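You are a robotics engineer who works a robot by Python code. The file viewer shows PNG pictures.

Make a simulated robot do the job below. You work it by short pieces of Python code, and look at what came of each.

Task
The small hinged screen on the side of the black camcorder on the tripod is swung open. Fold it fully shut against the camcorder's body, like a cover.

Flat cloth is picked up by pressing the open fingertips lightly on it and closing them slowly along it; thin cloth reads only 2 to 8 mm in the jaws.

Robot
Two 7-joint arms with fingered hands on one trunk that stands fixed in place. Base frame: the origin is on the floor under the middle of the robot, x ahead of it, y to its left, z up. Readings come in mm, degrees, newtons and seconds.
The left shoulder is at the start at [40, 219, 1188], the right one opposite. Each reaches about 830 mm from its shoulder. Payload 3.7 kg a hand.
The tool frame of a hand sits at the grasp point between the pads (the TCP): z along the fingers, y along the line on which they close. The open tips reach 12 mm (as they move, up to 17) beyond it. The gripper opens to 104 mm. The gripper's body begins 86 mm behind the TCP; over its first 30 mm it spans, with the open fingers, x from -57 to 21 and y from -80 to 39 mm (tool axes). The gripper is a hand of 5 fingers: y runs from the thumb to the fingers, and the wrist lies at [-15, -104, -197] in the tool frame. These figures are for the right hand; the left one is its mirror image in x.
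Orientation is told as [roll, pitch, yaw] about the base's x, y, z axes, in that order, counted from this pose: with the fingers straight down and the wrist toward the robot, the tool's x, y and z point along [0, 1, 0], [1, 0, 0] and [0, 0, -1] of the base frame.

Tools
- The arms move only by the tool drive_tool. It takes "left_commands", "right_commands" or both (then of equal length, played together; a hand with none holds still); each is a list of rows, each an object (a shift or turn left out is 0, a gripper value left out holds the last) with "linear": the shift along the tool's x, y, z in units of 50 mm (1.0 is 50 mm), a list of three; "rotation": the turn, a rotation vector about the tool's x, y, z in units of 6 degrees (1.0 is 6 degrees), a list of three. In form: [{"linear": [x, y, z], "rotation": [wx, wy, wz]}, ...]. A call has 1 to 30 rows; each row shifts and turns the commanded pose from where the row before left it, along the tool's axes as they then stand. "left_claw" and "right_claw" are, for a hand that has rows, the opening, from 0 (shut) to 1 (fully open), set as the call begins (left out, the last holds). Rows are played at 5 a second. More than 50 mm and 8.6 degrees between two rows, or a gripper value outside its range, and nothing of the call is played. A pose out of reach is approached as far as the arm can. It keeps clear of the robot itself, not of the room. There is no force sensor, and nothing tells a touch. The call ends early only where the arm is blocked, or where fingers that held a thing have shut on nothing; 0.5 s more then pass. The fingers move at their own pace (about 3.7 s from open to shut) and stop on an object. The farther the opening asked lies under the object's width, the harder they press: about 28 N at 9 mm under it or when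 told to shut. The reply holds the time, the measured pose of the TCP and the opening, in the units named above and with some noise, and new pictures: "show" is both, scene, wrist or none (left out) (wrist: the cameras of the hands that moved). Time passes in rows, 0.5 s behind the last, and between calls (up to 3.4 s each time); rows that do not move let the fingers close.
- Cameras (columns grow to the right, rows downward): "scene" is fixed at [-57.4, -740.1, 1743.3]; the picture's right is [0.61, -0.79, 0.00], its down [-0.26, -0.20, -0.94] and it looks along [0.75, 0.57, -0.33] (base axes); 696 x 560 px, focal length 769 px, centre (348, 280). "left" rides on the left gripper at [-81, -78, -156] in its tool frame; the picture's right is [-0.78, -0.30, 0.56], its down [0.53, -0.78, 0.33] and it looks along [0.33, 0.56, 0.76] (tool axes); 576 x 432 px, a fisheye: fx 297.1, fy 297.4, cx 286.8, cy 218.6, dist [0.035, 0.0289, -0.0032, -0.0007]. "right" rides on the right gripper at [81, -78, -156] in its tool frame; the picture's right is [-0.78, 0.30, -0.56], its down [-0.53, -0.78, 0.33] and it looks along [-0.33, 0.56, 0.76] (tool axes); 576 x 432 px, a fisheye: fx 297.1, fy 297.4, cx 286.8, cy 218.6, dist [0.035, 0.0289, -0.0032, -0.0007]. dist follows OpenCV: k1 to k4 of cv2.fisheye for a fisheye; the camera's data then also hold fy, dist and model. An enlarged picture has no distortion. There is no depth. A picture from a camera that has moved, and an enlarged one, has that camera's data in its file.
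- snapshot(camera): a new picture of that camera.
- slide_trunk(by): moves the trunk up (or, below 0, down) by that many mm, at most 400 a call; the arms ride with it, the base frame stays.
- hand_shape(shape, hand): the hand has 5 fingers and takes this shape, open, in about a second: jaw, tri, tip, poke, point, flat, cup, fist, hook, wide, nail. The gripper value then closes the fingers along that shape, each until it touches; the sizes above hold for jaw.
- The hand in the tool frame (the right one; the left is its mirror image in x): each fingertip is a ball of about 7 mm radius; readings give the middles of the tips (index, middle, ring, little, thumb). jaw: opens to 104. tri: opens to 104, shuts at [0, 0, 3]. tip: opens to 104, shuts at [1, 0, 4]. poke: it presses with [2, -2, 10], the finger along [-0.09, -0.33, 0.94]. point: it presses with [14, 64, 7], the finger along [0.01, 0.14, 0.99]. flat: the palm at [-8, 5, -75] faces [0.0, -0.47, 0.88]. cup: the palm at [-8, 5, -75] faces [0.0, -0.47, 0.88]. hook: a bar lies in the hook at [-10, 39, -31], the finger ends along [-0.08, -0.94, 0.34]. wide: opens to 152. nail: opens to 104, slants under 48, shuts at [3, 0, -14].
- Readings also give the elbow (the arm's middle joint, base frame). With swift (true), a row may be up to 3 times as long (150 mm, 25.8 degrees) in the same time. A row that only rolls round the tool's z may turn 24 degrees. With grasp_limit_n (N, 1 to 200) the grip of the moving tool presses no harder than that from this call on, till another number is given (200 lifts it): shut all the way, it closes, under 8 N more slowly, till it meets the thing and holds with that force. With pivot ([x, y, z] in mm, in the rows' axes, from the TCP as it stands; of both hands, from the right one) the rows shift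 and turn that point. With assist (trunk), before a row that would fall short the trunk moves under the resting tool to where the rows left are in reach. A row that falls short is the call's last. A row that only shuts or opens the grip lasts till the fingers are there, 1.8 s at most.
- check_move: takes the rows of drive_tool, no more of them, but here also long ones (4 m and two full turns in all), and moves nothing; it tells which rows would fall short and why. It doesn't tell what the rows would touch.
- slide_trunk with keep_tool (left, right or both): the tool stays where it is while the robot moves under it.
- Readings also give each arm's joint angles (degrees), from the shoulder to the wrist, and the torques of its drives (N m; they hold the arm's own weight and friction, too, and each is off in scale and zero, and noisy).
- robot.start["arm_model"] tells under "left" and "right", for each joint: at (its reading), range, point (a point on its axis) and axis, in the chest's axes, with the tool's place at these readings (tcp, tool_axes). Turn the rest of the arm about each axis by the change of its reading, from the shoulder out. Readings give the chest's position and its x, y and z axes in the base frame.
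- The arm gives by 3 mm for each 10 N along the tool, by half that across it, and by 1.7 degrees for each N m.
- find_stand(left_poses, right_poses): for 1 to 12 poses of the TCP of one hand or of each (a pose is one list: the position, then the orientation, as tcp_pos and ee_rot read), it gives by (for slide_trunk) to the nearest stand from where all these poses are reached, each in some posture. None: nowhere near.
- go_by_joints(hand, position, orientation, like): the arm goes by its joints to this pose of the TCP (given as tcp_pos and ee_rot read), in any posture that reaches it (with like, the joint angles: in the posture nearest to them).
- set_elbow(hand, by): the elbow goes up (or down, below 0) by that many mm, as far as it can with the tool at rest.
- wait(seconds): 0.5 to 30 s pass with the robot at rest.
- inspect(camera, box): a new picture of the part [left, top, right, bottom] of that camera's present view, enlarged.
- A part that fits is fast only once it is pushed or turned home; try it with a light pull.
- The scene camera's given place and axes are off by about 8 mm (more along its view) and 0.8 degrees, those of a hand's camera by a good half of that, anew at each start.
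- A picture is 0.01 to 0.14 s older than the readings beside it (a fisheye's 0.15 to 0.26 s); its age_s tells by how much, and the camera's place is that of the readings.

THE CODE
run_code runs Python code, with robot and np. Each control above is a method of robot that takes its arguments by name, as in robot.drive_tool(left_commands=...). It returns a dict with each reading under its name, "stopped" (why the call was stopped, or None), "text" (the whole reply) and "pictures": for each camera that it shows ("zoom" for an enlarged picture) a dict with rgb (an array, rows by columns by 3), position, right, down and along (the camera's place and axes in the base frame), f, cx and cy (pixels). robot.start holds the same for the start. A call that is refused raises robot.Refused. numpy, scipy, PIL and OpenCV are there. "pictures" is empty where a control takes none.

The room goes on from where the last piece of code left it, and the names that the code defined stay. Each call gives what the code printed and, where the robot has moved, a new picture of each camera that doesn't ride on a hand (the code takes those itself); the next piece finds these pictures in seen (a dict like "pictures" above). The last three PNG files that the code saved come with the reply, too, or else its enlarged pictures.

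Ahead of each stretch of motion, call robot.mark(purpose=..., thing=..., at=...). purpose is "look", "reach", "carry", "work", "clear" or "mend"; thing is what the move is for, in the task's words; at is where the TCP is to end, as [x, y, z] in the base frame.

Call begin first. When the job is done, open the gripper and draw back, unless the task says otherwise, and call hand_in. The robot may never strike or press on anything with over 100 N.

Request:
begin()

```text
The code runs in /workdir/runs/start0.
t: 0.0
left_tcp_pos: [292.0, -36.0, 1478.7]
left_ee_rot: [0.0, 0.0, 0.1]
left_finger_gap: 103.8
left_shape: jaw
left_fingertips: [[-5.8, 58.1, 2.9], [11.5, 58.9, 4.1], [28.0, 60.1, 0.3], [43.2, 56.8, -19.8], [0.5, -59.4, 2.4]]
left_joint angles: [160.9, 0.6, -85.3, 53.6, -63.8, 112.9, -120.1]
left_joint torques: [6.05, 4.91, 1.88, -4.17, -0.58, -0.4, 0.04]
left_elbow: [144.3, 203.9, 1490.9]
right_tcp_pos: [248.4, -346.2, 1476.9]
right_ee_rot: [0.1, 0.0, 0.0]
right_finger_gap: 103.8
right_shape: jaw
right_fingertips: [[5.9, 58.5, 2.8], [-10.9, 59.1, 4.3], [-28.3, 59.2, -0.1], [-43.2, 56.7, -18.2], [0.1, -58.4, 1.6]]
right_joint angles: [15.0, 139.4, 38.9, 71.6, 132.2, -107.7, 15.1]
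right_joint torques: [1.96, 8.96, 1.85, -3.28, -0.2, 0.9, -0.01]
right_elbow: [-10.5, -416.2, 1430.5]
trunk travel left (down, up): [-424.0, 47.0]
chest position: [-0.0, -1.2, 1186.6]
chest axes: [[1.0, 0.0, 0.0], [0.0, 1.0, 0.0017], [0.0, -0.0017, 1.0]]
at 0 s; pictures: scene
```

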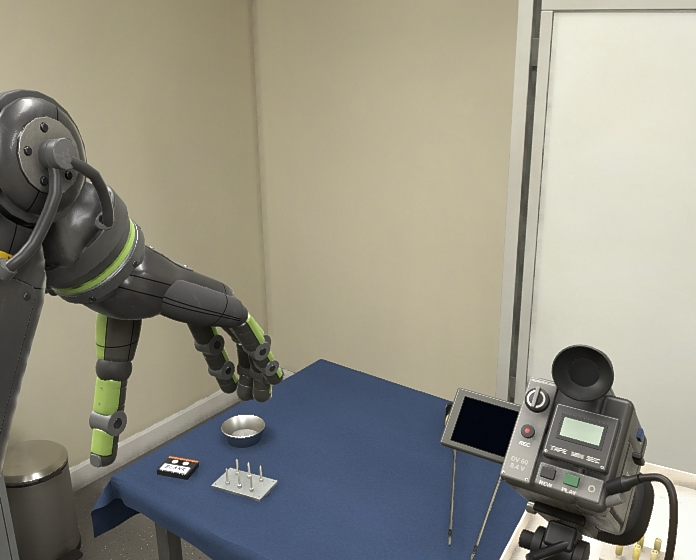

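```python
from PIL import Image
print(robot.start.keys())
print(robot.start["arm_model"])
def save(p,name):
    Image.fromarray(p['rgb']).save(name)
def info(p):
    return {k:v for k,v in p.items() if k!='rgb'}
z=robot.inspect(camera='scene',box=[416,320,696,560]); zs=z['pictures']['zoom']; save(zs,'zs.png'); print(info(zs))
r=robot.snapshot(camera='right'); R0=r['pictures']['right']; save(R0,'r0.png'); print(info(R0))
r=robot.snapshot(camera='left'); L0=r['pictures']['left']; save(L0,'l0.png'); print(info(L0))
S0=robot.start['pictures']['scene']; print(info(S0))
```

```text
dict_keys(['stopped', 'text', 't', 'left_tcp_pos', 'left_ee_rot', 'left_finger_gap', 'left_shape', 'left_fingertips', 'left_joint angles', 'left_joint torques', 'left_elbow', 'right_tcp_pos', 'right_ee_rot', 'right_finger_gap', 'right_shape', 'right_fingertips', 'right_joint angles', 'right_joint torques', 'right_elbow', 'trunk travel left (down, up)', 'chest position', 'chest axes', 'pictures', 'arm_model'])
{'left': {'at': [160.91, 0.6, -85.34, 53.59, -63.85, 112.88, -120.09], 'range': [[-66.0, 170.0], [-23.0, 147.0], [-147.0, 147.0], [2.0, 144.0], [-164.0, 164.0], [-115.0, 115.0], [-172.0, 172.0]], 'point': [[40.1, 152.7, 0.3], [40.1, 221.2, 0.2], [71.2, 222.3, 90.1], [142.3, 205.1, 300.7], [161.1, 142.6, 370.9], [188.0, -15.6, 488.6], [221.1, -15.8, 444.7]], 'axis': [[0.0, -1.0, 0.0017], [-0.945, 0.0006, 0.3271], [-0.3271, -0.0121, -0.9449], [0.9421, -0.0818, -0.3251], [-0.1351, 0.7949, -0.5915], [0.6907, 0.5036, 0.519], [-0.602, 0.0027, 0.7985]], 'slides': [False, False, False, False, False, False, False], 'tcp': [292.5, -31.3, 291.5], 'tool_axes': [[-0.0005, 1.0, -0.0038], [1.0, 0.0005, 0.0003], [0.0003, -0.0038, -1.0]]}, 'right': {'at': [14.98, 139.4, 38.87, 71.65, 132.24, -107.66, 15.09], 'range':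 [[-66.0, 170.0], [-23.0, 147.0], [-147.0, 147.0], [2.0, 144.0], [-164.0, 164.0], [-115.0, 115.0], [-172.0, 172.0]], 'point': [[40.1, -148.6, 0.8], [40.1, -217.1, 1.0], [21.4, -278.9, 70.9], [-9.3, -413.6, 245.9], [34.7, -405.6, 330.7], [144.5, -356.1, 489.1], [177.7, -356.1, 445.2]], 'axis': [[0.0, -1.0, 0.0017], [-0.966, -0.0004, -0.2584], [-0.1962, -0.6495, 0.7346], [-0.7372, 0.5917, 0.3262], [0.5519, 0.2488, 0.7959], [0.207, -0.9655, 0.1582], [0.6023, -0.0017, -0.7983]], 'slides': [False, False, False, False, False, False, False], 'tcp': [249.1, -341.4, 291.9], 'tool_axes': [[0.0008, 1.0, -0.0015], [1.0, -0.0008, 0.0006], [0.0006, -0.0015, -1.0]]}}
{'position': array([ -57.4, -740.1, 1743.3]), 'right': array([ 0.6076, -0.7942,  0.    ]), 'down': array([-0.2643, -0.2022, -0.943 ]), 'along': array([ 0.749 ,  0.573 , -0.3327]), 'f': 1795.0, 'cx': -116.0, 'cy': -93.3, 'age_s': 0.078}
{'position': array([ 171.8, -264.4, 1632.3]), 'right': array([ 0.2953, -0.7777,  0.5548]), 'down': array([-0.7775, -0.5331, -0.3337]), 'along': array([ 0.5553, -0.3329, -0.7621]), 'f': 297.1, 'cx': 286.8, 'cy': 218.6, 'fy': 297.4, 'dist': array([ 0.035 ,  0.0289, -0.0032, -0.0007]), 'model': 'fisheye', 'age_s': 0.187}
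{'position': array([ 213.9, -116.6, 1633.1]), 'right': array([-0.2954, -0.7757, -0.5577]), 'down': array([-0.7774,  0.5344, -0.3317]), 'along': array([ 0.5554,  0.3356, -0.7608]), 'f': 297.1, 'cx': 286.8, 'cy': 218.6, 'fy': 297.4, 'dist': array([ 0.035 ,  0.0289, -0.0032, -0.0007]), 'model': 'fisheye', 'age_s': 0.173}
{'position': array([ -57.4, -740.1, 1743.3]), 'right': array([ 0.6076, -0.7942,  0.    ]), 'down': array([-0.2643, -0.2022, -0.943 ]), 'along': array([ 0.749 ,  0.573 , -0.3327]), 'f': 769.3, 'cx': 348.0, 'cy': 280.0, 'age_s': 0.078}
at 0 s; pictures: zs.png, r0.png, l0.png
```

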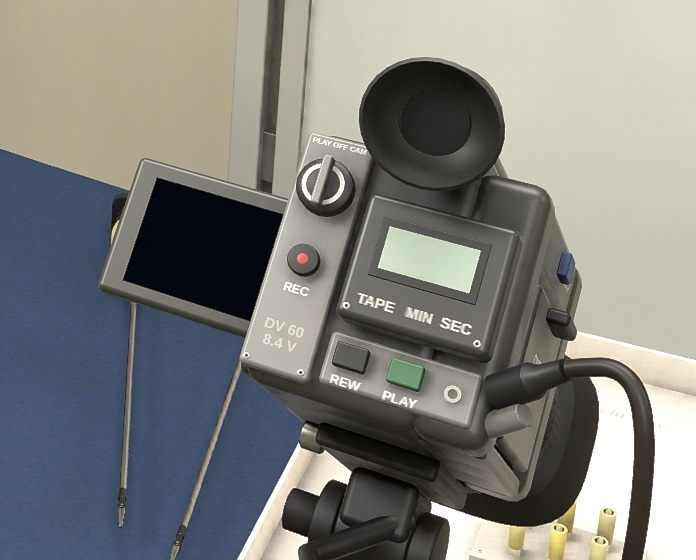

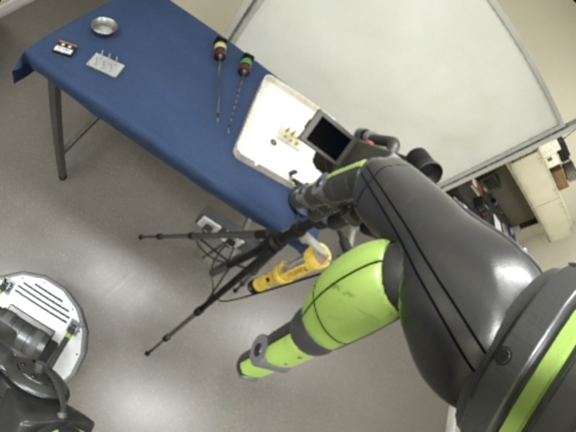

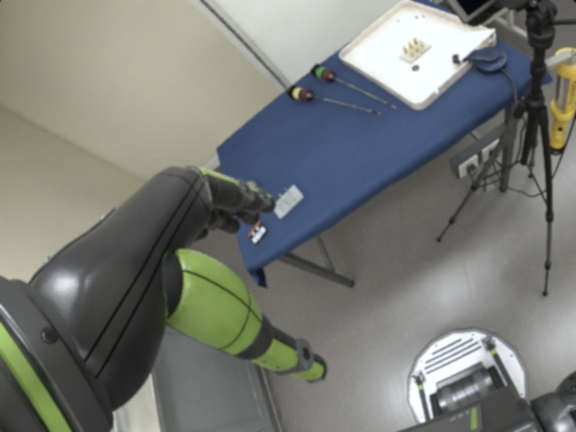

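```python
z=robot.inspect(camera='right',box=[280,80,450,210]); zr=z['pictures']['zoom']; save(zr,'zr.png'); print(info(zr), zr['rgb'].shape)
z=robot.inspect(camera='left',box=[430,0,576,110]); zl=z['pictures']['zoom']; save(zl,'zl.png'); print(info(zl))
z=robot.inspect(camera='scene',box=[425,365,565,495]); zs2=z['pictures']['zoom']; save(zs2,'zs2.png'); print(info(zs2), zs2['rgb'].shape)
```

```text
{'position': array([ 171.8, -264.4, 1632.3]), 'right': array([ 0.2953, -0.7777,  0.5548]), 'down': array([-0.7775, -0.5331, -0.3337]), 'along': array([ 0.5553, -0.3329, -0.7621]), 'f': 857.8, 'cx': 20.9, 'cy': 535.5, 'age_s': 0.187} (576, 576, 3)
{'position': array([ 213.9, -116.6, 1633.1]), 'right': array([-0.2954, -0.7757, -0.5577]), 'down': array([-0.7774,  0.5344, -0.3317]), 'along': array([ 0.5554,  0.3356, -0.7608]), 'f': 331.9, 'cx': -135.9, 'cy': 711.5, 'age_s': 0.173}
{'position': array([ -57.4, -740.1, 1743.3]), 'right': array([ 0.6076, -0.7942,  0.    ]), 'down': array([-0.2643, -0.2022, -0.943 ]), 'along': array([ 0.749 ,  0.573 , -0.3327]), 'f': 3313.9, 'cx': -285.2, 'cy': -366.2, 'age_s': 0.078} (560, 696, 3)
at 0 s; pictures: zr.png, zl.png, zs2.png
```

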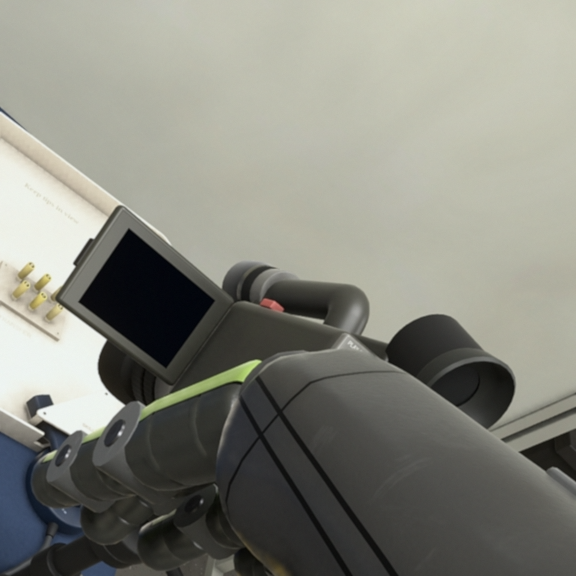

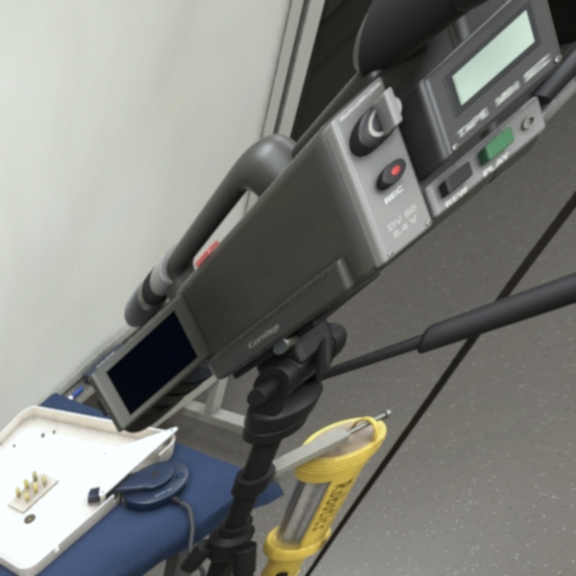

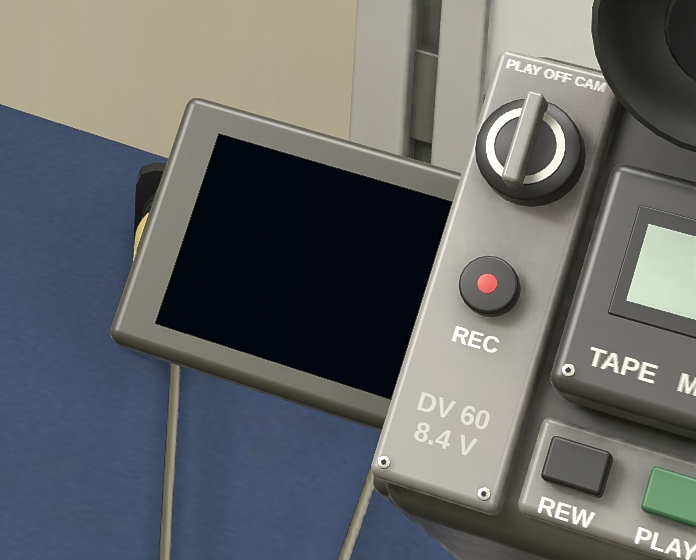

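```python
z=robot.inspect(camera='right',box=[292,100,366,174]); zr2=z['pictures']['zoom']; print(info(zr2))
z=robot.inspect(camera='left',box=[440,0,510,45]); zl2=z['pictures']['zoom'];  print(info(zl2))
def up(p,name,s=2,box=None):
    im=Image.fromarray(p['rgb'])
    if box: im=im.crop(box)
    im.resize((int(im.width*s),int(im.height*s)),Image.BICUBIC).save(name)
up(zr2,'zr2.png');up(zl2,'zl2.png');up(zl,'zl.png')
```

```text
{'position': array([ 171.8, -264.4, 1632.3]), 'right': array([ 0.2953, -0.7777,  0.5548]), 'down': array([-0.7775, -0.5331, -0.3337]), 'along': array([ 0.5553, -0.3329, -0.7621]), 'f': 2082.8, 'cx': -28.1, 'cy': 890.3, 'age_s': 0.187}
{'position': array([ 213.9, -116.6, 1633.1]), 'right': array([-0.2954, -0.7757, -0.5577]), 'down': array([-0.7774,  0.5344, -0.3317]), 'along': array([ 0.5554,  0.3356, -0.7608]), 'f': 1225.5, 'cx': -766.8, 'cy': 1378.5, 'age_s': 0.173}
at 0 s; pictures: zr2.png, zl2.png, zl.png
```

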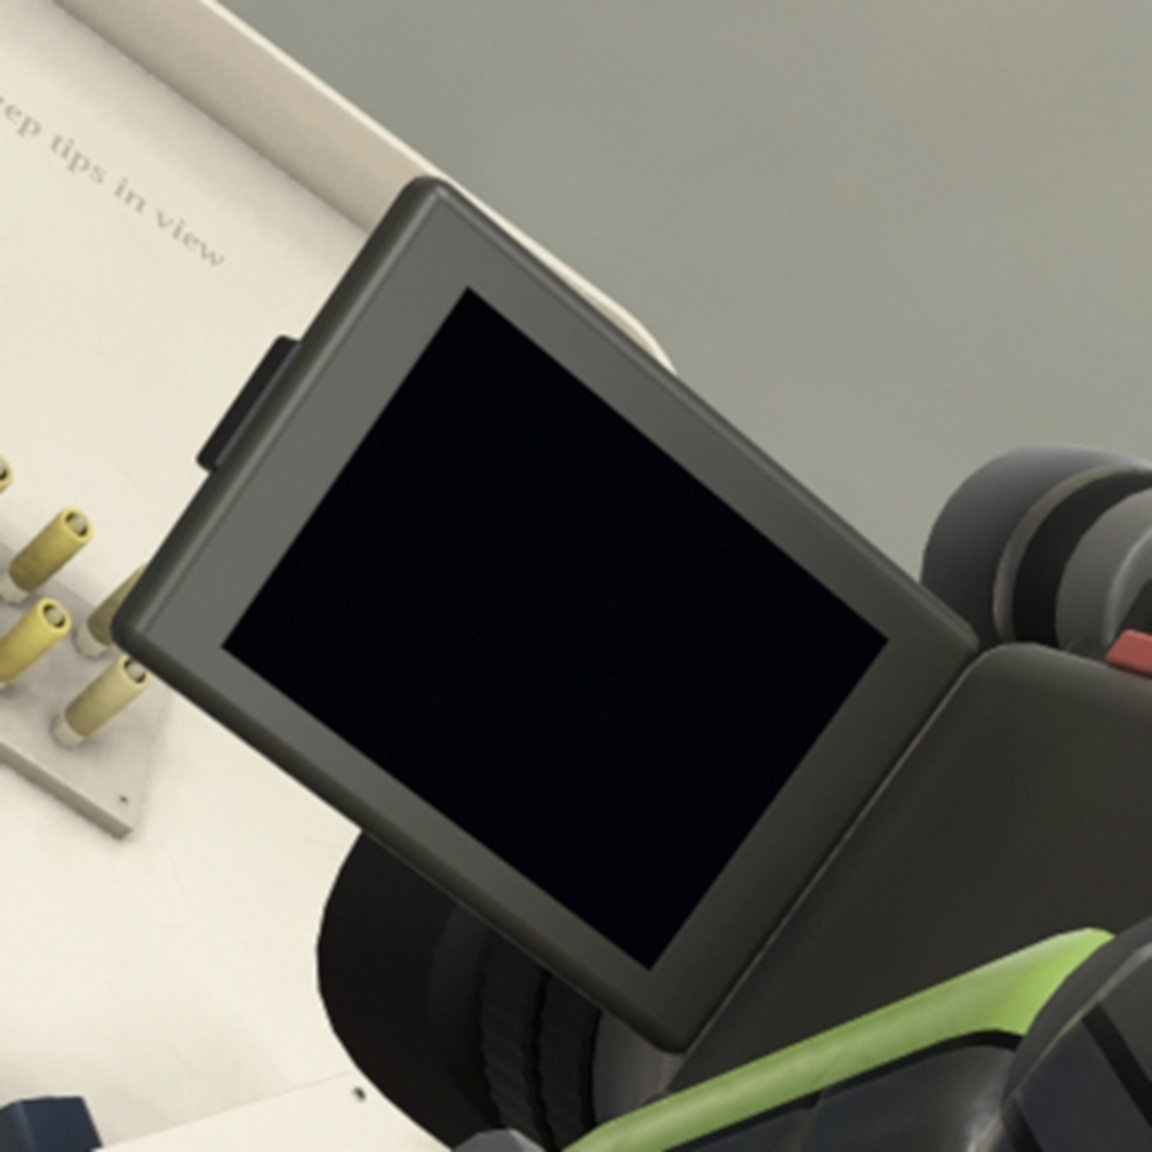

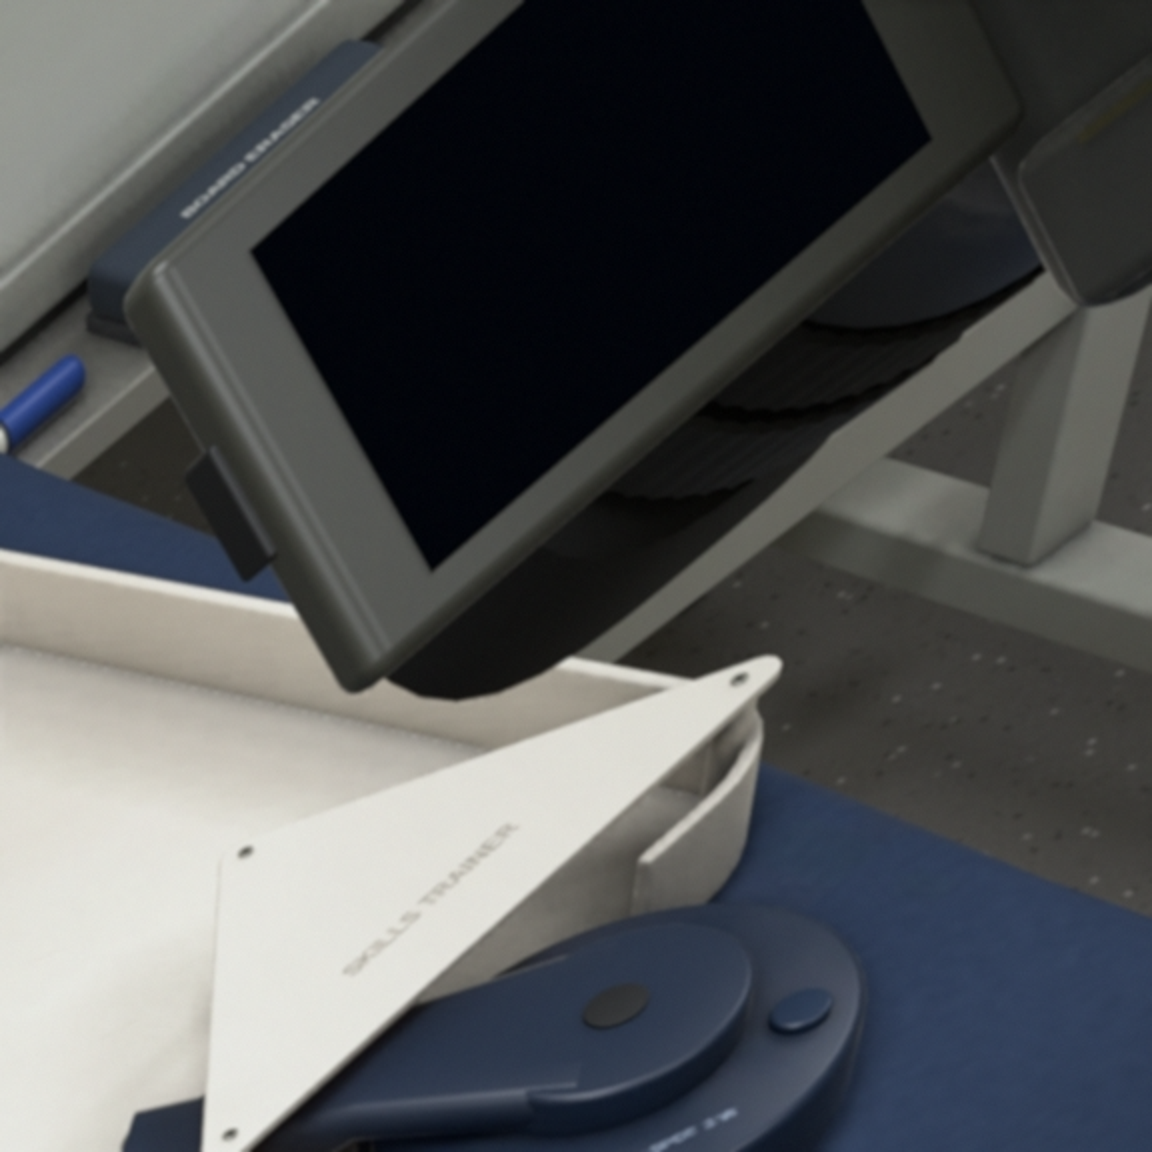

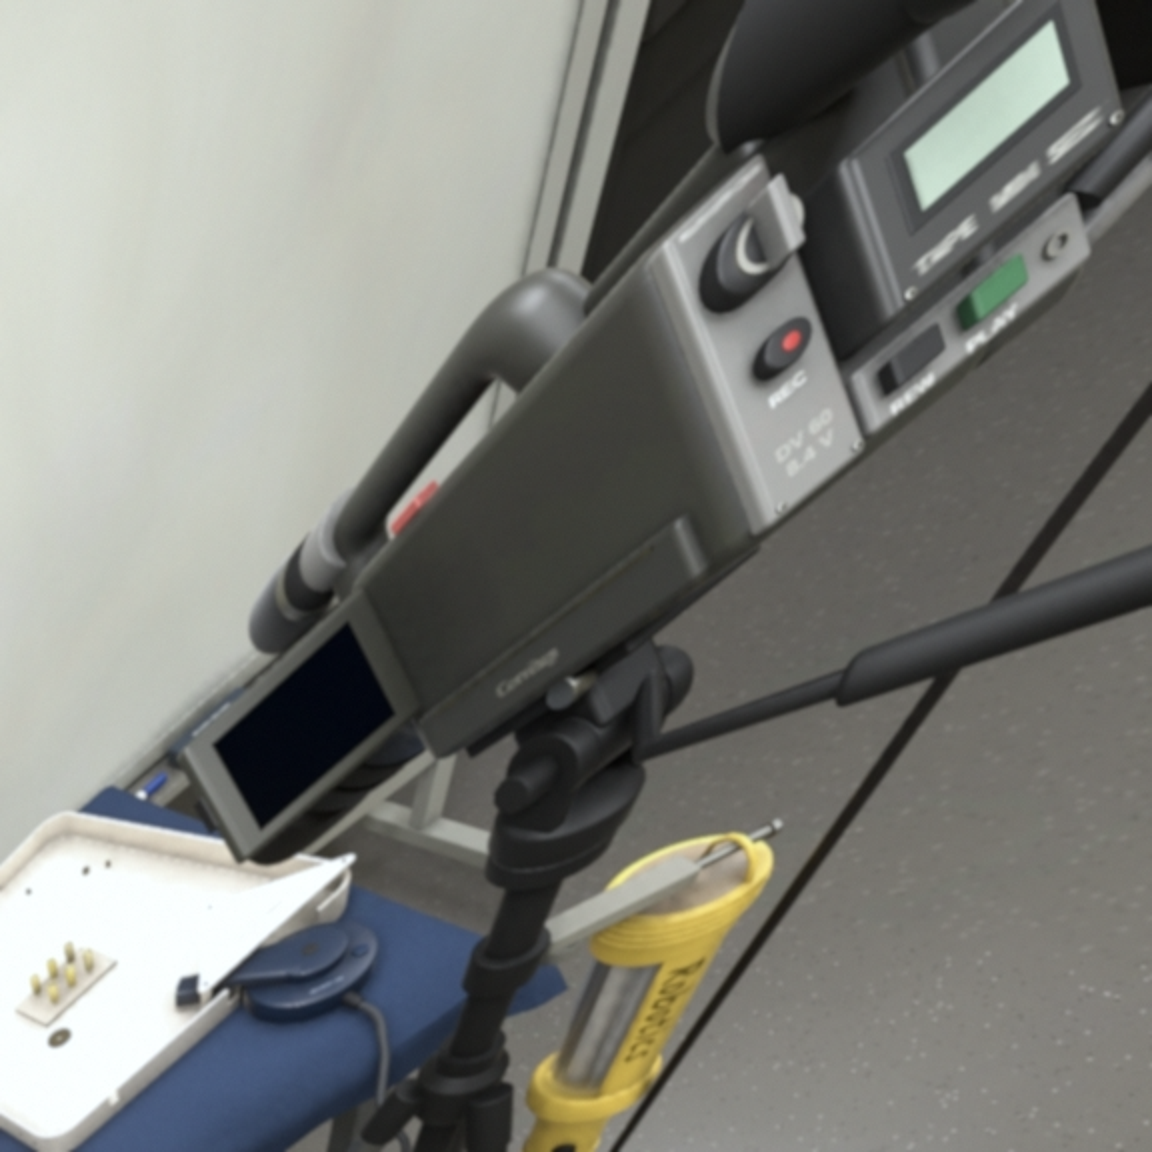

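```python
np.set_printoptions(precision=3,suppress=True)
def ray(p,u,v):
    d=p['right']*(u-p['cx'])/p['f']+p['down']*(v-p['cy'])/p['f']+p['along']
    return np.array(p['position'],float),d/np.linalg.norm(d)
def tri(obs):
    A=np.zeros((3,3));b=np.zeros(3);rs=[ray(*o) for o in obs]
    for o,d in rs:
        M=np.eye(3)-np.outer(d,d);A+=M;b+=M@o
    X=np.linalg.solve(A,b)
    return X,[round(float(np.linalg.norm(np.cross(X-o,d))),1) for o,d in rs]
def proj(p,X):
    d=np.array(X)-p['position'];x,y,z=d@p['right'],d@p['down'],d@p['along']
    if p.get('model')=='fisheye':
        r=np.hypot(x,y);th=np.arctan2(r,z);k=p['dist'];td=th*(1+k[0]*th**2+k[1]*th**4+k[2]*th**6+k[3]*th**8)
        return np.array([p['cx']+p['f']*td*x/r,p['cy']+p['fy']*td*y/r])
    return np.array([p['cx']+p['f']*x/z,p['cy']+p['f']*y/z])
OBS={
'TO':[(zs2,219,134),(zr2,468/2,287/2),(zl2,251/2,251/2)],
'BO':[(zs2,156,324),(zr2,221/2,646/2),(zl2,432/2,571/2)],
'TI':[(zr2,889/2,640/2),(zl,350/2,622/2)],
'BI':[(zr2,650/2,970/2),(zl2,932/2,138/2)],
'rec':[(zs2,487,283),(zl,792/2,341/2)],
'scr1':[(zs2,384,462),(zl,780/2,508/2)],
'scr2':[(zs2,484,493),(zl,856/2,445/2)],
'scr3':[(zs2,568,370),(zl,910/2,293/2)],
'scr4':[(zs,477,344),(zl,1116/2,119/2)],
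'lcdTL':[(zs,389,227),(zl,904/2,152/2)],
'lcdTR':[(zs,481,251),(zl,1052/2,20/2)],
'lcdBR':[(zs,470,293),(zl,1071/2,82/2)],
'lcdBL':[(zs,377,267),(zl,924/2,211/2)],
}
P={}
for k,o in OBS.items():
    P[k],e=tri(o);print(k,P[k],e)
for a,b in [('TO','BO'),('TI','BI'),('TO','TI'),('BO','BI'),('scr3','scr4'),('lcdTL','lcdTR'),('lcdTL','lcdBL'),('scr1','scr2')]:
    d=P[a]-P[b];print(a,b,np.linalg.norm(d),d/np.linalg.norm(d))
```

```text
TO [ 611.703 -386.819 1344.372] [2.2, 1.8, 1.5]
BO [ 578.245 -389.615 1306.269] [2.6, 2.1, 1.6]
TI [ 613.34  -456.542 1343.76 ] [0.4, 0.4]
BI [ 582.018 -460.086 1305.691] [0.3, 0.3]
rec [ 508.886 -504.349 1391.868] [1.8, 1.8]
scr1 [ 484.468 -495.767 1358.658] [1.9, 1.9]
scr2 [ 486.116 -516.885 1358.99 ] [2.0, 2.0]
scr3 [ 498.735 -526.98  1385.089] [1.8, 1.8]
scr4 [ 502.071 -574.333 1385.22 ] [2.3, 2.3]
lcdTL [ 520.921 -532.04  1409.865] [1.3, 1.3]
lcdTR [ 523.347 -565.489 1409.978] [1.8, 1.8]
lcdBR [ 512.326 -566.65  1397.967] [2.3, 2.3]
lcdBL [ 509.663 -532.96  1397.892] [2.0, 2.0]
TO BO 50.78488446376416 [0.659 0.055 0.75 ]
TI BI 49.42548165328182 [0.634 0.072 0.77 ]
TO TI 69.74460441854855 [-0.023  1.     0.009]
BO BI 70.57457218719081 [-0.053  0.999  0.008]
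scr3 scr4 47.47050196069687 [-0.07   0.998 -0.003]
lcdTL lcdTR 33.537812614346954 [-0.072  0.997 -0.003]
lcdTL lcdBL 16.460033329415044 [0.684 0.056 0.727]
scr1 scr2 21.185006535582957 [-0.078  0.997 -0.016]
at 0 s; pictures: none, as the robot has not moved
```

```python
z=robot.inspect(camera='left',box=[470,0,576,40]); zl3=z['pictures']['zoom'];  print(info(zl3)); up(zl3,'zl3.png')
z=robot.inspect(camera='right',box=[230,150,430,350]); zr3=z['pictures']['zoom']; print(info(zr3)); up(zr3,'zr3.png')
z=robot.inspect(camera='scene',box=[440,500,696,560]); zs3=z['pictures']['zoom']; print(info(zs3)); up(zs3,'zs3.png',1.5)
```

```text
{'position': array([ 213.9, -116.6, 1633.1]), 'right': array([-0.295, -0.776, -0.558]), 'down': array([-0.777,  0.534, -0.332]), 'along': array([ 0.555,  0.336, -0.761]), 'f': 416.9, 'cx': -318.4, 'cy': 894.0, 'age_s': 0.173}
{'position': array([ 171.8, -264.4, 1632.3]), 'right': array([ 0.295, -0.778,  0.555]), 'down': array([-0.777, -0.533, -0.334]), 'along': array([ 0.555, -0.333, -0.762]), 'f': 761.0, 'cx': 156.4, 'cy': 191.6, 'age_s': 0.187}
{'position': array([ -57.4, -740.1, 1743.3]), 'right': array([ 0.608, -0.794,  0.   ]), 'down': array([-0.264, -0.202, -0.943]), 'along': array([ 0.749,  0.573, -0.333]), 'f': 2091.5, 'cx': -250.1, 'cy': -201.2, 'age_s': 0.078}
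at 0 s; pictures: zl3.png, zr3.png, zs3.png
```

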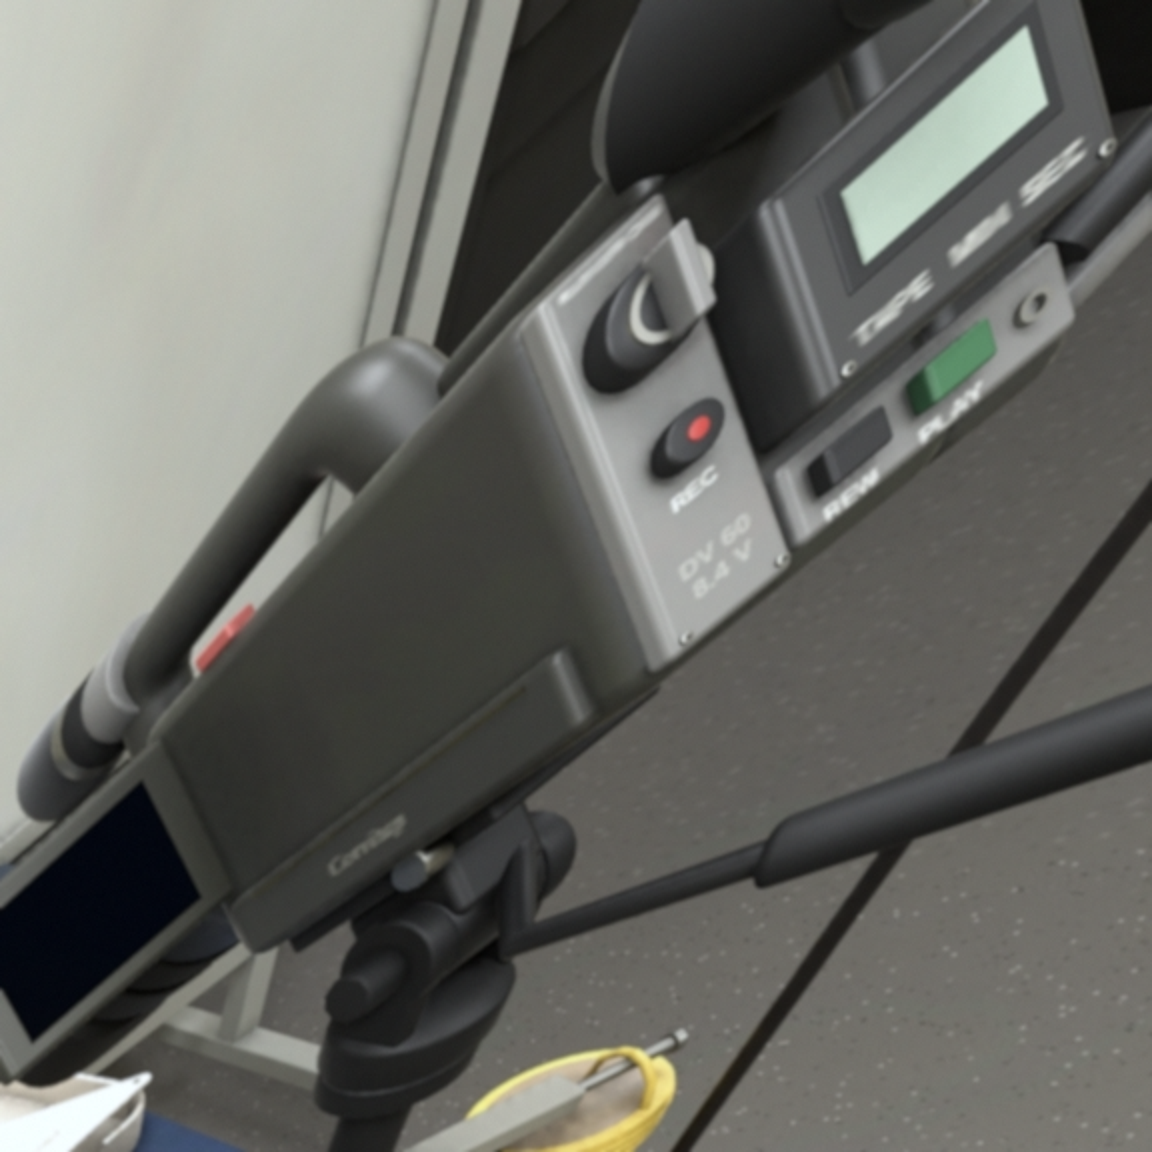

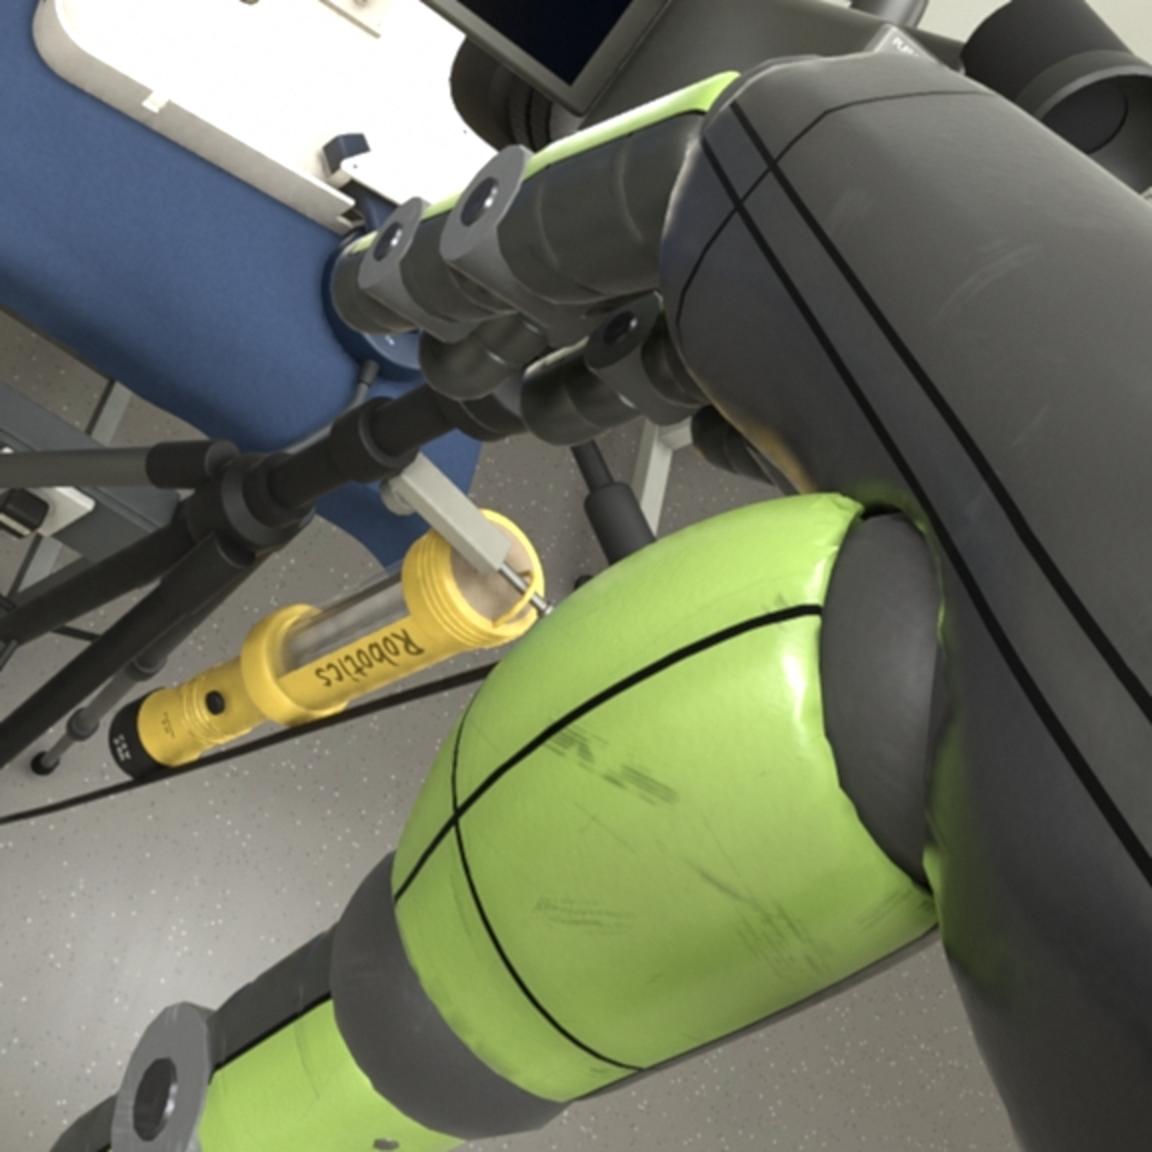

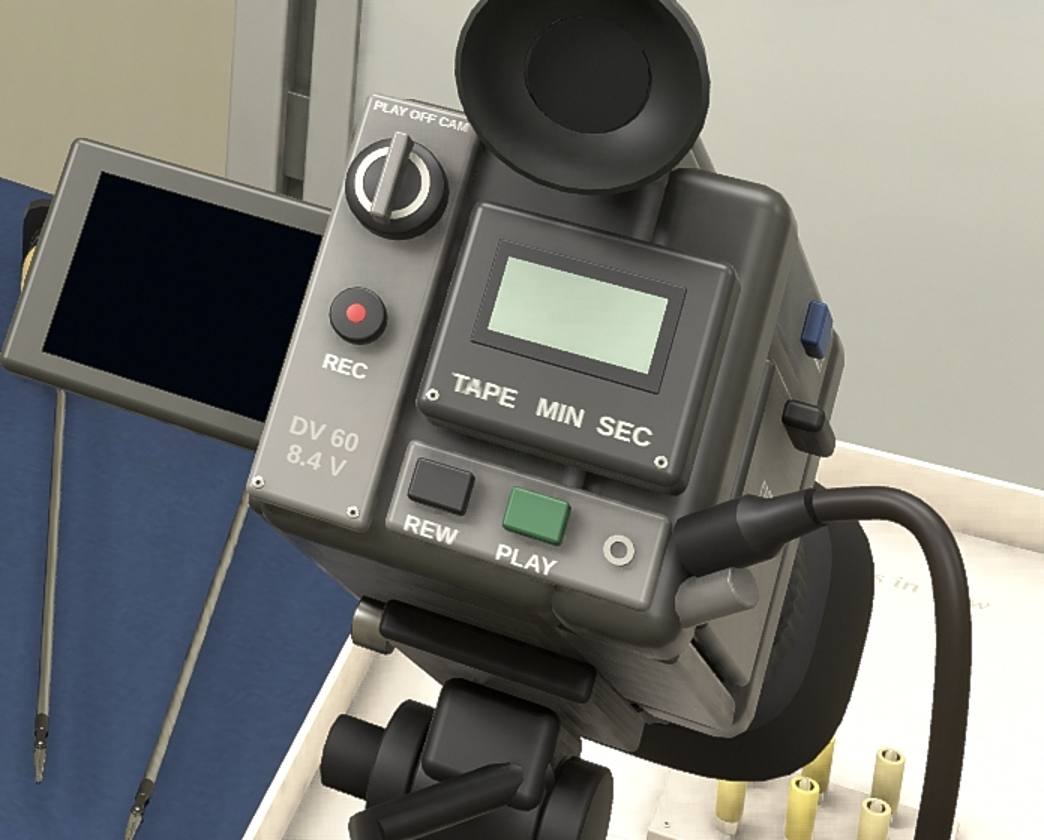

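```python
from scipy.spatial.transform import Rotation as Rot
from scipy.optimize import least_squares
print('grip start',tri([(zl,848/2,685/2),(zr3,607/2,495/2)]))
print('hook end',tri([(zl,777/2,825/2),(zr3,545/2,608/2)]))
print('plate top-left',tri([(zs2,500,53),(zl3,535/2,310/2),(zr3,890/2,27/2)]))
print('eyecup',tri([(zs,434,121),(zr,458,385)]))
def frame(yaw,pit):
    Rm=Rot.from_euler('ZY',[yaw,pit],degrees=True).as_matrix();return Rm  # columns F,L,U
C=frame(4.1,41.0);O=(P['TI']+P['BI'])/2
def tc(X): return C.T@(np.array(X)-O)
for k in P: print(k,tc(P[k]))
def onplane(p,u,v,ax,val):
    o,d=ray(p,u,v);o=tc(o);d=C.T@d;return o+d*(val-o[ax])/d[ax]
print('screen outer corners on F=0')
for uv in [(440,185),(122,640),(980,645),(683,1052)]: print(onplane(zr2,uv[0]/2,uv[1]/2,0,0.5))
for uv in [(160,265),(375,670),(1022,115)]: print(onplane(zl2,uv[0]/2,uv[1]/2,0,0.5))
print('edge thickness');
for uv in [(160,265),(125,305),(375,670),(345,690),(212,448),(188,475),(272,556),(245,580)]: print(onplane(zl2,uv[0]/2,uv[1]/2,1,80))
print('side')
for Lv in (-25,-20,-15):
  print(Lv,[onplane(zl3,u/2,v/2,1,Lv) for u,v in [(160,740),(520,330),(640,670),(560,650),(590,720),(232,910),(255,950)]])
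  print('  ',[onplane(zr2,u/2,v/2,1,Lv) for u,v in [(990,650),(670,1085)]])
```

```text
grip start (array([ 462.182, -537.993, 1275.551]), [1.0, 1.0])
hook end (array([ 512.072, -635.629, 1124.186]), [0.7, 0.7])
plate top-left (array([ 545.987, -487.203, 1424.528]), [1.4, 1.1, 1.5])
eyecup (array([ 536.212, -539.36 , 1450.491]), [0.3, 0.3])
TO [ 1.525 70.309 27.358]
BO [  1.186  69.913 -23.424]
TI [-0.603  0.648 24.697]
BI [  0.603  -0.648 -24.697]
rec [-113.375  -39.569   -9.591]
scr1 [-109.505  -29.262  -50.231]
scr2 [-109.622  -50.444  -49.892]
scr3 [-117.79   -61.416  -22.412]
scr4 [-117.92  -108.886  -22.351]
lcdTL [-117.617  -68.049   10.568]
lcdTR [-117.67  -101.586   10.672]
lcdBR [-118.148 -101.956   -5.66 ]
lcdBL [-118.286  -68.162   -5.878]
screen outer corners on F=0
[ 0.5   82.372 33.254]
[  0.5    82.768 -31.144]
[  0.5   -10.569  31.737]
[  0.5   -11.325 -30.824]
[ 0.5   79.596 33.283]
[  0.5    80.519 -30.212]
[  0.5    -9.996 -30.026]
edge thickness
[-0.162 80.    33.234]
[ 9.31  80.    33.171]
[  1.353  80.    -30.263]
[  8.407  80.    -30.034]
[ 8.078 80.     9.624]
[14.857 80.     9.204]
[ 8.112 80.    -7.921]
[15.192 80.    -8.029]
side
-25 [array([ 19.93 , -25.   ,  33.379]), array([-103.741,  -25.   ,   38.723]), array([-103.722,  -25.   ,  -51.835]), array([-90.629, -25.   , -33.832]), array([-91.402, -25.   , -55.631]), array([ 22.995, -25.   , -37.841]), array([ 21.559, -25.   , -57.061])]
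   [array([ 28.475, -25.   ,  35.831]), array([ 27.202, -25.   , -35.089])]
-20 [array([ 13.666, -20.   ,  32.924]), array([-108.433,  -20.   ,   38.2  ]), array([-108.414,  -20.   ,  -51.206]), array([-95.488, -20.   , -33.432]), array([-96.251, -20.   , -54.954]), array([ 16.692, -20.   , -37.39 ]), array([ 15.274, -20.   , -56.366])]
   [array([ 17.618, -20.   ,  34.358]), array([ 16.371, -20.   , -35.136])]
-15 [array([  7.402, -15.   ,  32.47 ]), array([-113.125,  -15.   ,   37.678]), array([-113.106,  -15.   ,  -50.578]), array([-100.346,  -15.   ,  -33.032]), array([-101.099,  -15.   ,  -54.277]), array([ 10.389, -15.   , -36.939]), array([  8.99 , -15.   , -55.671])]
   [array([  6.761, -15.   ,  32.886]), array([  5.539, -15.   , -35.184])]
at 0 s; pictures: none, as the robot has not moved
```

```python
AM=robot.start['arm_model']['right']
chest=np.array(robot.start['chest position']);CA=np.array(robot.start['chest axes']).T
q0=np.array(AM['at']);lim=np.array(AM['range'])
def fk(q,chest=chest):
    R=np.eye(3);t=np.zeros(3);pts=[]
    for i in range(7):
        a=np.array(AM['axis'][i]);a/=np.linalg.norm(a);p=np.array(AM['point'][i])
        pts.append(chest+CA@(R@p+t))
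        Ri=Rot.from_rotvec(a*np.radians(q[i]-q0[i])).as_matrix()
        t=R@(p-Ri@p)+t;R=R@Ri
    return chest+CA@(R@np.array(AM['tcp'])+t),CA@R@np.array(AM['tool_axes']).T,np.array(pts)
B0=np.array([[0,1,0],[1,0,0],[0,0,-1.]]).T
def e2R(e): return Rot.from_euler('xyz',e,degrees=True).as_matrix()@B0
def R2e(R): return Rot.from_matrix(R@B0.T).as_euler('xyz',degrees=True)
def ik(p,R,qi,w=0.02):
    def f(q):
        pp,RR,_=fk(q);return np.r_[pp-p,300*Rot.from_matrix(RR@R.T).as_rotvec(),w*(q-qi)]
    s=least_squares(f,np.clip(qi,lim[:,0]+2.1,lim[:,1]-2.1),bounds=(lim[:,0]+2,lim[:,1]-2))
    return s.x,np.linalg.norm(s.fun[:6])
print(fk(q0))
TIP=np.array([14,63,0.])
def ori(tilt,sw):
    # finger z: -L tilted toward -U by tilt; y ~F; sw>0 swings z toward +F
    t=np.radians(tilt);z=np.array([0,-np.cos(t),-np.sin(t)]);y=np.array([1.,0,0]);x=np.cross(y,z)
    return C@np.c_[x,y,z]@Rot.from_euler('x',-sw,degrees=True).as_matrix()
p_s=np.array(robot.start['right_tcp_pos']);R_s=e2R(robot.start['right_ee_rot'])
for tilt in (0,15,30,45,60):
  for sw in (0,12,25):
    R=ori(tilt,sw);tip=O+C@np.array([35,68,8]);p=tip-R@TIP
    q=q0.copy();rv=Rot.from_matrix(R@R_s.T).as_rotvec()
    for s in np.linspace(0.1,1,10):
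        q,e=ik(p_s+(p-p_s)*s,Rot.from_rotvec(rv*s).as_matrix()@R_s,q)
    pts=fk(q)[2]
    q2,e2=ik(O+C@np.array([-60,-3,8])-R@TIP,R,q)
    print(tilt,sw,'rot',round(np.degrees(np.linalg.norm(rv))),R2e(R).round(),'q',q.round(),round(e,1),'elb',pts[3].round(),'wr',pts[5].round(),'| end',q2.round(),round(e2,1),fk(q2)[2][3].round())
```

```text
(array([ 249.1  , -343.096, 1477.92 ]), array([[ 0.001,  1.   ,  0.001],
       [ 1.   , -0.001,  0.   ],
       [ 0.   ,  0.001, -1.   ]]), array([[  40.1  , -149.801, 1187.147],
       [  40.1  , -218.302, 1187.231],
       [  21.4  , -280.221, 1257.026],
       [  -9.3  , -415.218, 1431.797],
       [  34.7  , -407.362, 1516.61 ],
       [ 144.5  , -358.131, 1675.095],
       [ 177.7  , -358.057, 1631.195]]))
0 0 rot 99 [-90.  41.   4.] q [ -61.  145.   90.   75.   38. -105.  -52.] 18.3 elb [ 278. -384. 1318.] wr [ 485. -210. 1432.] | end [ -52.  138.   91.   75.   40. -107.  -63.] 0.0 [ 237. -416. 1339.]
0 12 rot 96 [-80.  40.  20.] q [-46. 145.  70.  72.  63. -90. -49.] 0.0 elb [ 241. -385. 1369.] wr [ 478. -240. 1464.] | end [-36. 135.  71.  74.  64. -93. -62.] 0.0 [ 187. -429. 1375.]
0 25 rot 93 [-70.  36.  36.] q [-31. 145.  46.  72.  88. -70. -55.] 0.0 elb [ 192. -388. 1409.] wr [ 459. -292. 1484.] | end [-21. 137.  46.  69.  90. -76. -69.] 0.0 [ 140. -425. 1407.]
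15 0 rot 85 [-75.  41.   4.] q [ -59.  145.   90.   70.   46. -108.  -45.] 46.8 elb [ 273. -384. 1326.] wr [ 490. -234. 1456.] | end [ -51.  145.   90.   58.   45. -110.  -59.] 6.2 [ 250. -384. 1359.]
15 12 rot 82 [-66.  37.  19.] q [ -56.  145.   90.   64.   55. -101.  -48.] 17.6 elb [ 266. -384. 1337.] wr [ 487. -259. 1485.] | end [ -47.  141.   90.   58.   55. -104.  -62.] 0.0 [ 231. -402. 1363.]
15 25 rot 79 [-58.  31.  32.] q [-40. 145.  61.  61.  85. -81. -50.] 0.0 elb [ 221. -386. 1387.] wr [ 477. -302. 1504.] | end [-31. 138.  61.  58.  86. -88. -63.] 0.0 [ 176. -417. 1395.]
30 0 rot 73 [-60.  41.   4.] q [ -57.  145.   90.   64.   54. -111.  -38.] 71.5 elb [ 269. -384. 1333.] wr [ 493. -262. 1477.] | end [ -49.  145.   89.   52.   51. -113.  -53.] 37.7 [ 246. -384. 1364.]
30 12 rot 68 [-52.  34.  17.] q [ -55.  145.   90.   59.   61. -104.  -40.] 38.3 elb [ 263. -384. 1342.] wr [ 490. -285. 1500.] | end [ -47.  145.   90.   46.   59. -107.  -56.] 13.8 [ 238. -384. 1373.]
30 25 rot 64 [-47.  26.  28.] q [-53. 145.  90.  52.  70. -96. -45.] 4.8 elb [ 258. -384. 1349.] wr [ 489. -320. 1519.] | end [ -44.  142.   90.   43.   69. -101.  -60.] 0.0 [ 222. -400. 1374.]
45 0 rot 61 [-45.  41.   4.] q [ -56.  145.   90.   57.   62. -113.  -31.] 91.8 elb [ 265. -384. 1339.] wr [ 497. -294. 1495.] | end [ -45.  145.   81.   46.   64. -113.  -45.] 66.5 [ 235. -384. 1376.]
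45 12 rot 55 [-39.  32.  14.] q [ -54.  145.   90.   53.   68. -106.  -32.] 55.0 elb [ 260. -384. 1346.] wr [ 492. -313. 1512.] | end [ -46.  145.   90.   41.   63. -110.  -48.] 37.0 [ 236. -384. 1375.]
45 25 rot 50 [-35.  22.  23.] q [-53. 145.  90.  47.  74. -99. -36.] 16.6 elb [ 257. -384. 1350.] wr [ 489. -343. 1525.] | end [ -44.  145.   90.   33.   71. -104.  -52.] 8.3 [ 229. -384. 1382.]
60 0 rot 51 [-30.  41.   4.] q [ -54.  145.   86.   50.   74. -113.  -22.] 107.3 elb [ 259. -384. 1347.] wr [ 500. -330. 1507.] | end [ -42.  145.   73.   40.   77. -113.  -36.] 91.7 [ 227. -385. 1384.]
60 12 rot 43 [-26.  30.  11.] q [ -54.  145.   90.   47.   75. -108.  -24.] 67.3 elb [ 259. -384. 1348.] wr [ 493. -345. 1520.] | end [ -45.  145.   89.   35.   69. -113.  -39.] 56.4 [ 233. -384. 1378.]
60 25 rot 36 [-23.  19.  17.] q [ -53.  145.   90.   42.   79. -100.  -26.] 24.8 elb [ 256. -384. 1351.] wr [ 490. -368. 1528.] | end [ -44.  145.   90.   28.   75. -107.  -42.] 21.8 [ 229. -384. 1382.]
at 0 s; pictures: none, as the robot has not moved
```

```python
def tool_on(p,u,v,xv,ps,Rs):
    o,d=ray(p,u,v);o=Rs.T@(o-ps);d=Rs.T@d;return o+d*(xv-o[0])/d[0]
for nm,uv,xv in [('PIP',(480,200),21),('DIP',(388,243),17),('tip',(370,285),6),('thumbIP',(155,1097),12)]:
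    print(nm,tool_on(zr3,uv[0]/2,uv[1]/2,xv,p_s,R_s))
for t in robot.start['right_fingertips']:
    X=p_s+R_s@np.array(t);print(t,proj(zr3,X)*2,proj(R0,X),proj(S0,X))
z=robot.inspect(camera='scene',box=[60,240,320,480]); zs4=z['pictures']['zoom']; print(info(zs4))
from PIL import ImageDraw
def overlay(p,name,pts=[],lines=[],s=2):
    im=Image.fromarray(p['rgb']);im=im.resize((int(im.width*s),int(im.height*s)),Image.BICUBIC);d=ImageDraw.Draw(im)
    for X in pts:
        u,v=proj(p,X)*s;d.ellipse([u-3,v-3,u+3,v+3],outline='red',fill='red')
    for ln in lines:
        d.line([tuple(proj(p,X)*s) for X in ln],fill='cyan',width=1)
    im.save(name)
tips=[p_s+R_s@np.array(t) for t in robot.start['right_fingertips']]
overlay(zs4,'zs4.png',tips,s=1.5);overlay(zr3,'zr3.png',tips,s=1.5)
```

```text
PIP [ 21.     40.504 -41.756]
DIP [ 17.     52.459 -13.75 ]
tip [ 6.    65.967 11.03 ]
thumbIP [ 12.    -54.348 -19.666]
[5.9, 58.5, 2.8] [389.678 301.928] [301.783 202.745] [222.916 379.781]
[-10.9, 59.1, 4.3] [470.033 364.542] [317.394 214.966] [239.145 387.442]
[-28.3, 59.2, -0.1] [573.928 415.891] [337.327 224.932] [255.675 388.732]
[-43.2, 56.7, -18.2] [730.439 444.163] [366.542 230.252] [267.271 373.431]
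[0.1, -58.4, 1.6] [ 136.378 1176.362] [254.85  362.387] [ 97.943 445.583]
{'position': array([ -57.4, -740.1, 1743.3]), 'right': array([ 0.608, -0.794,  0.   ]), 'down': array([-0.264, -0.202, -0.943]), 'along': array([ 0.749,  0.573, -0.333]), 'f': 1795.0, 'cx': 716.7, 'cy': 93.3, 'age_s': 0.078}
at 0 s; pictures: zs4.png, zr3.png
```

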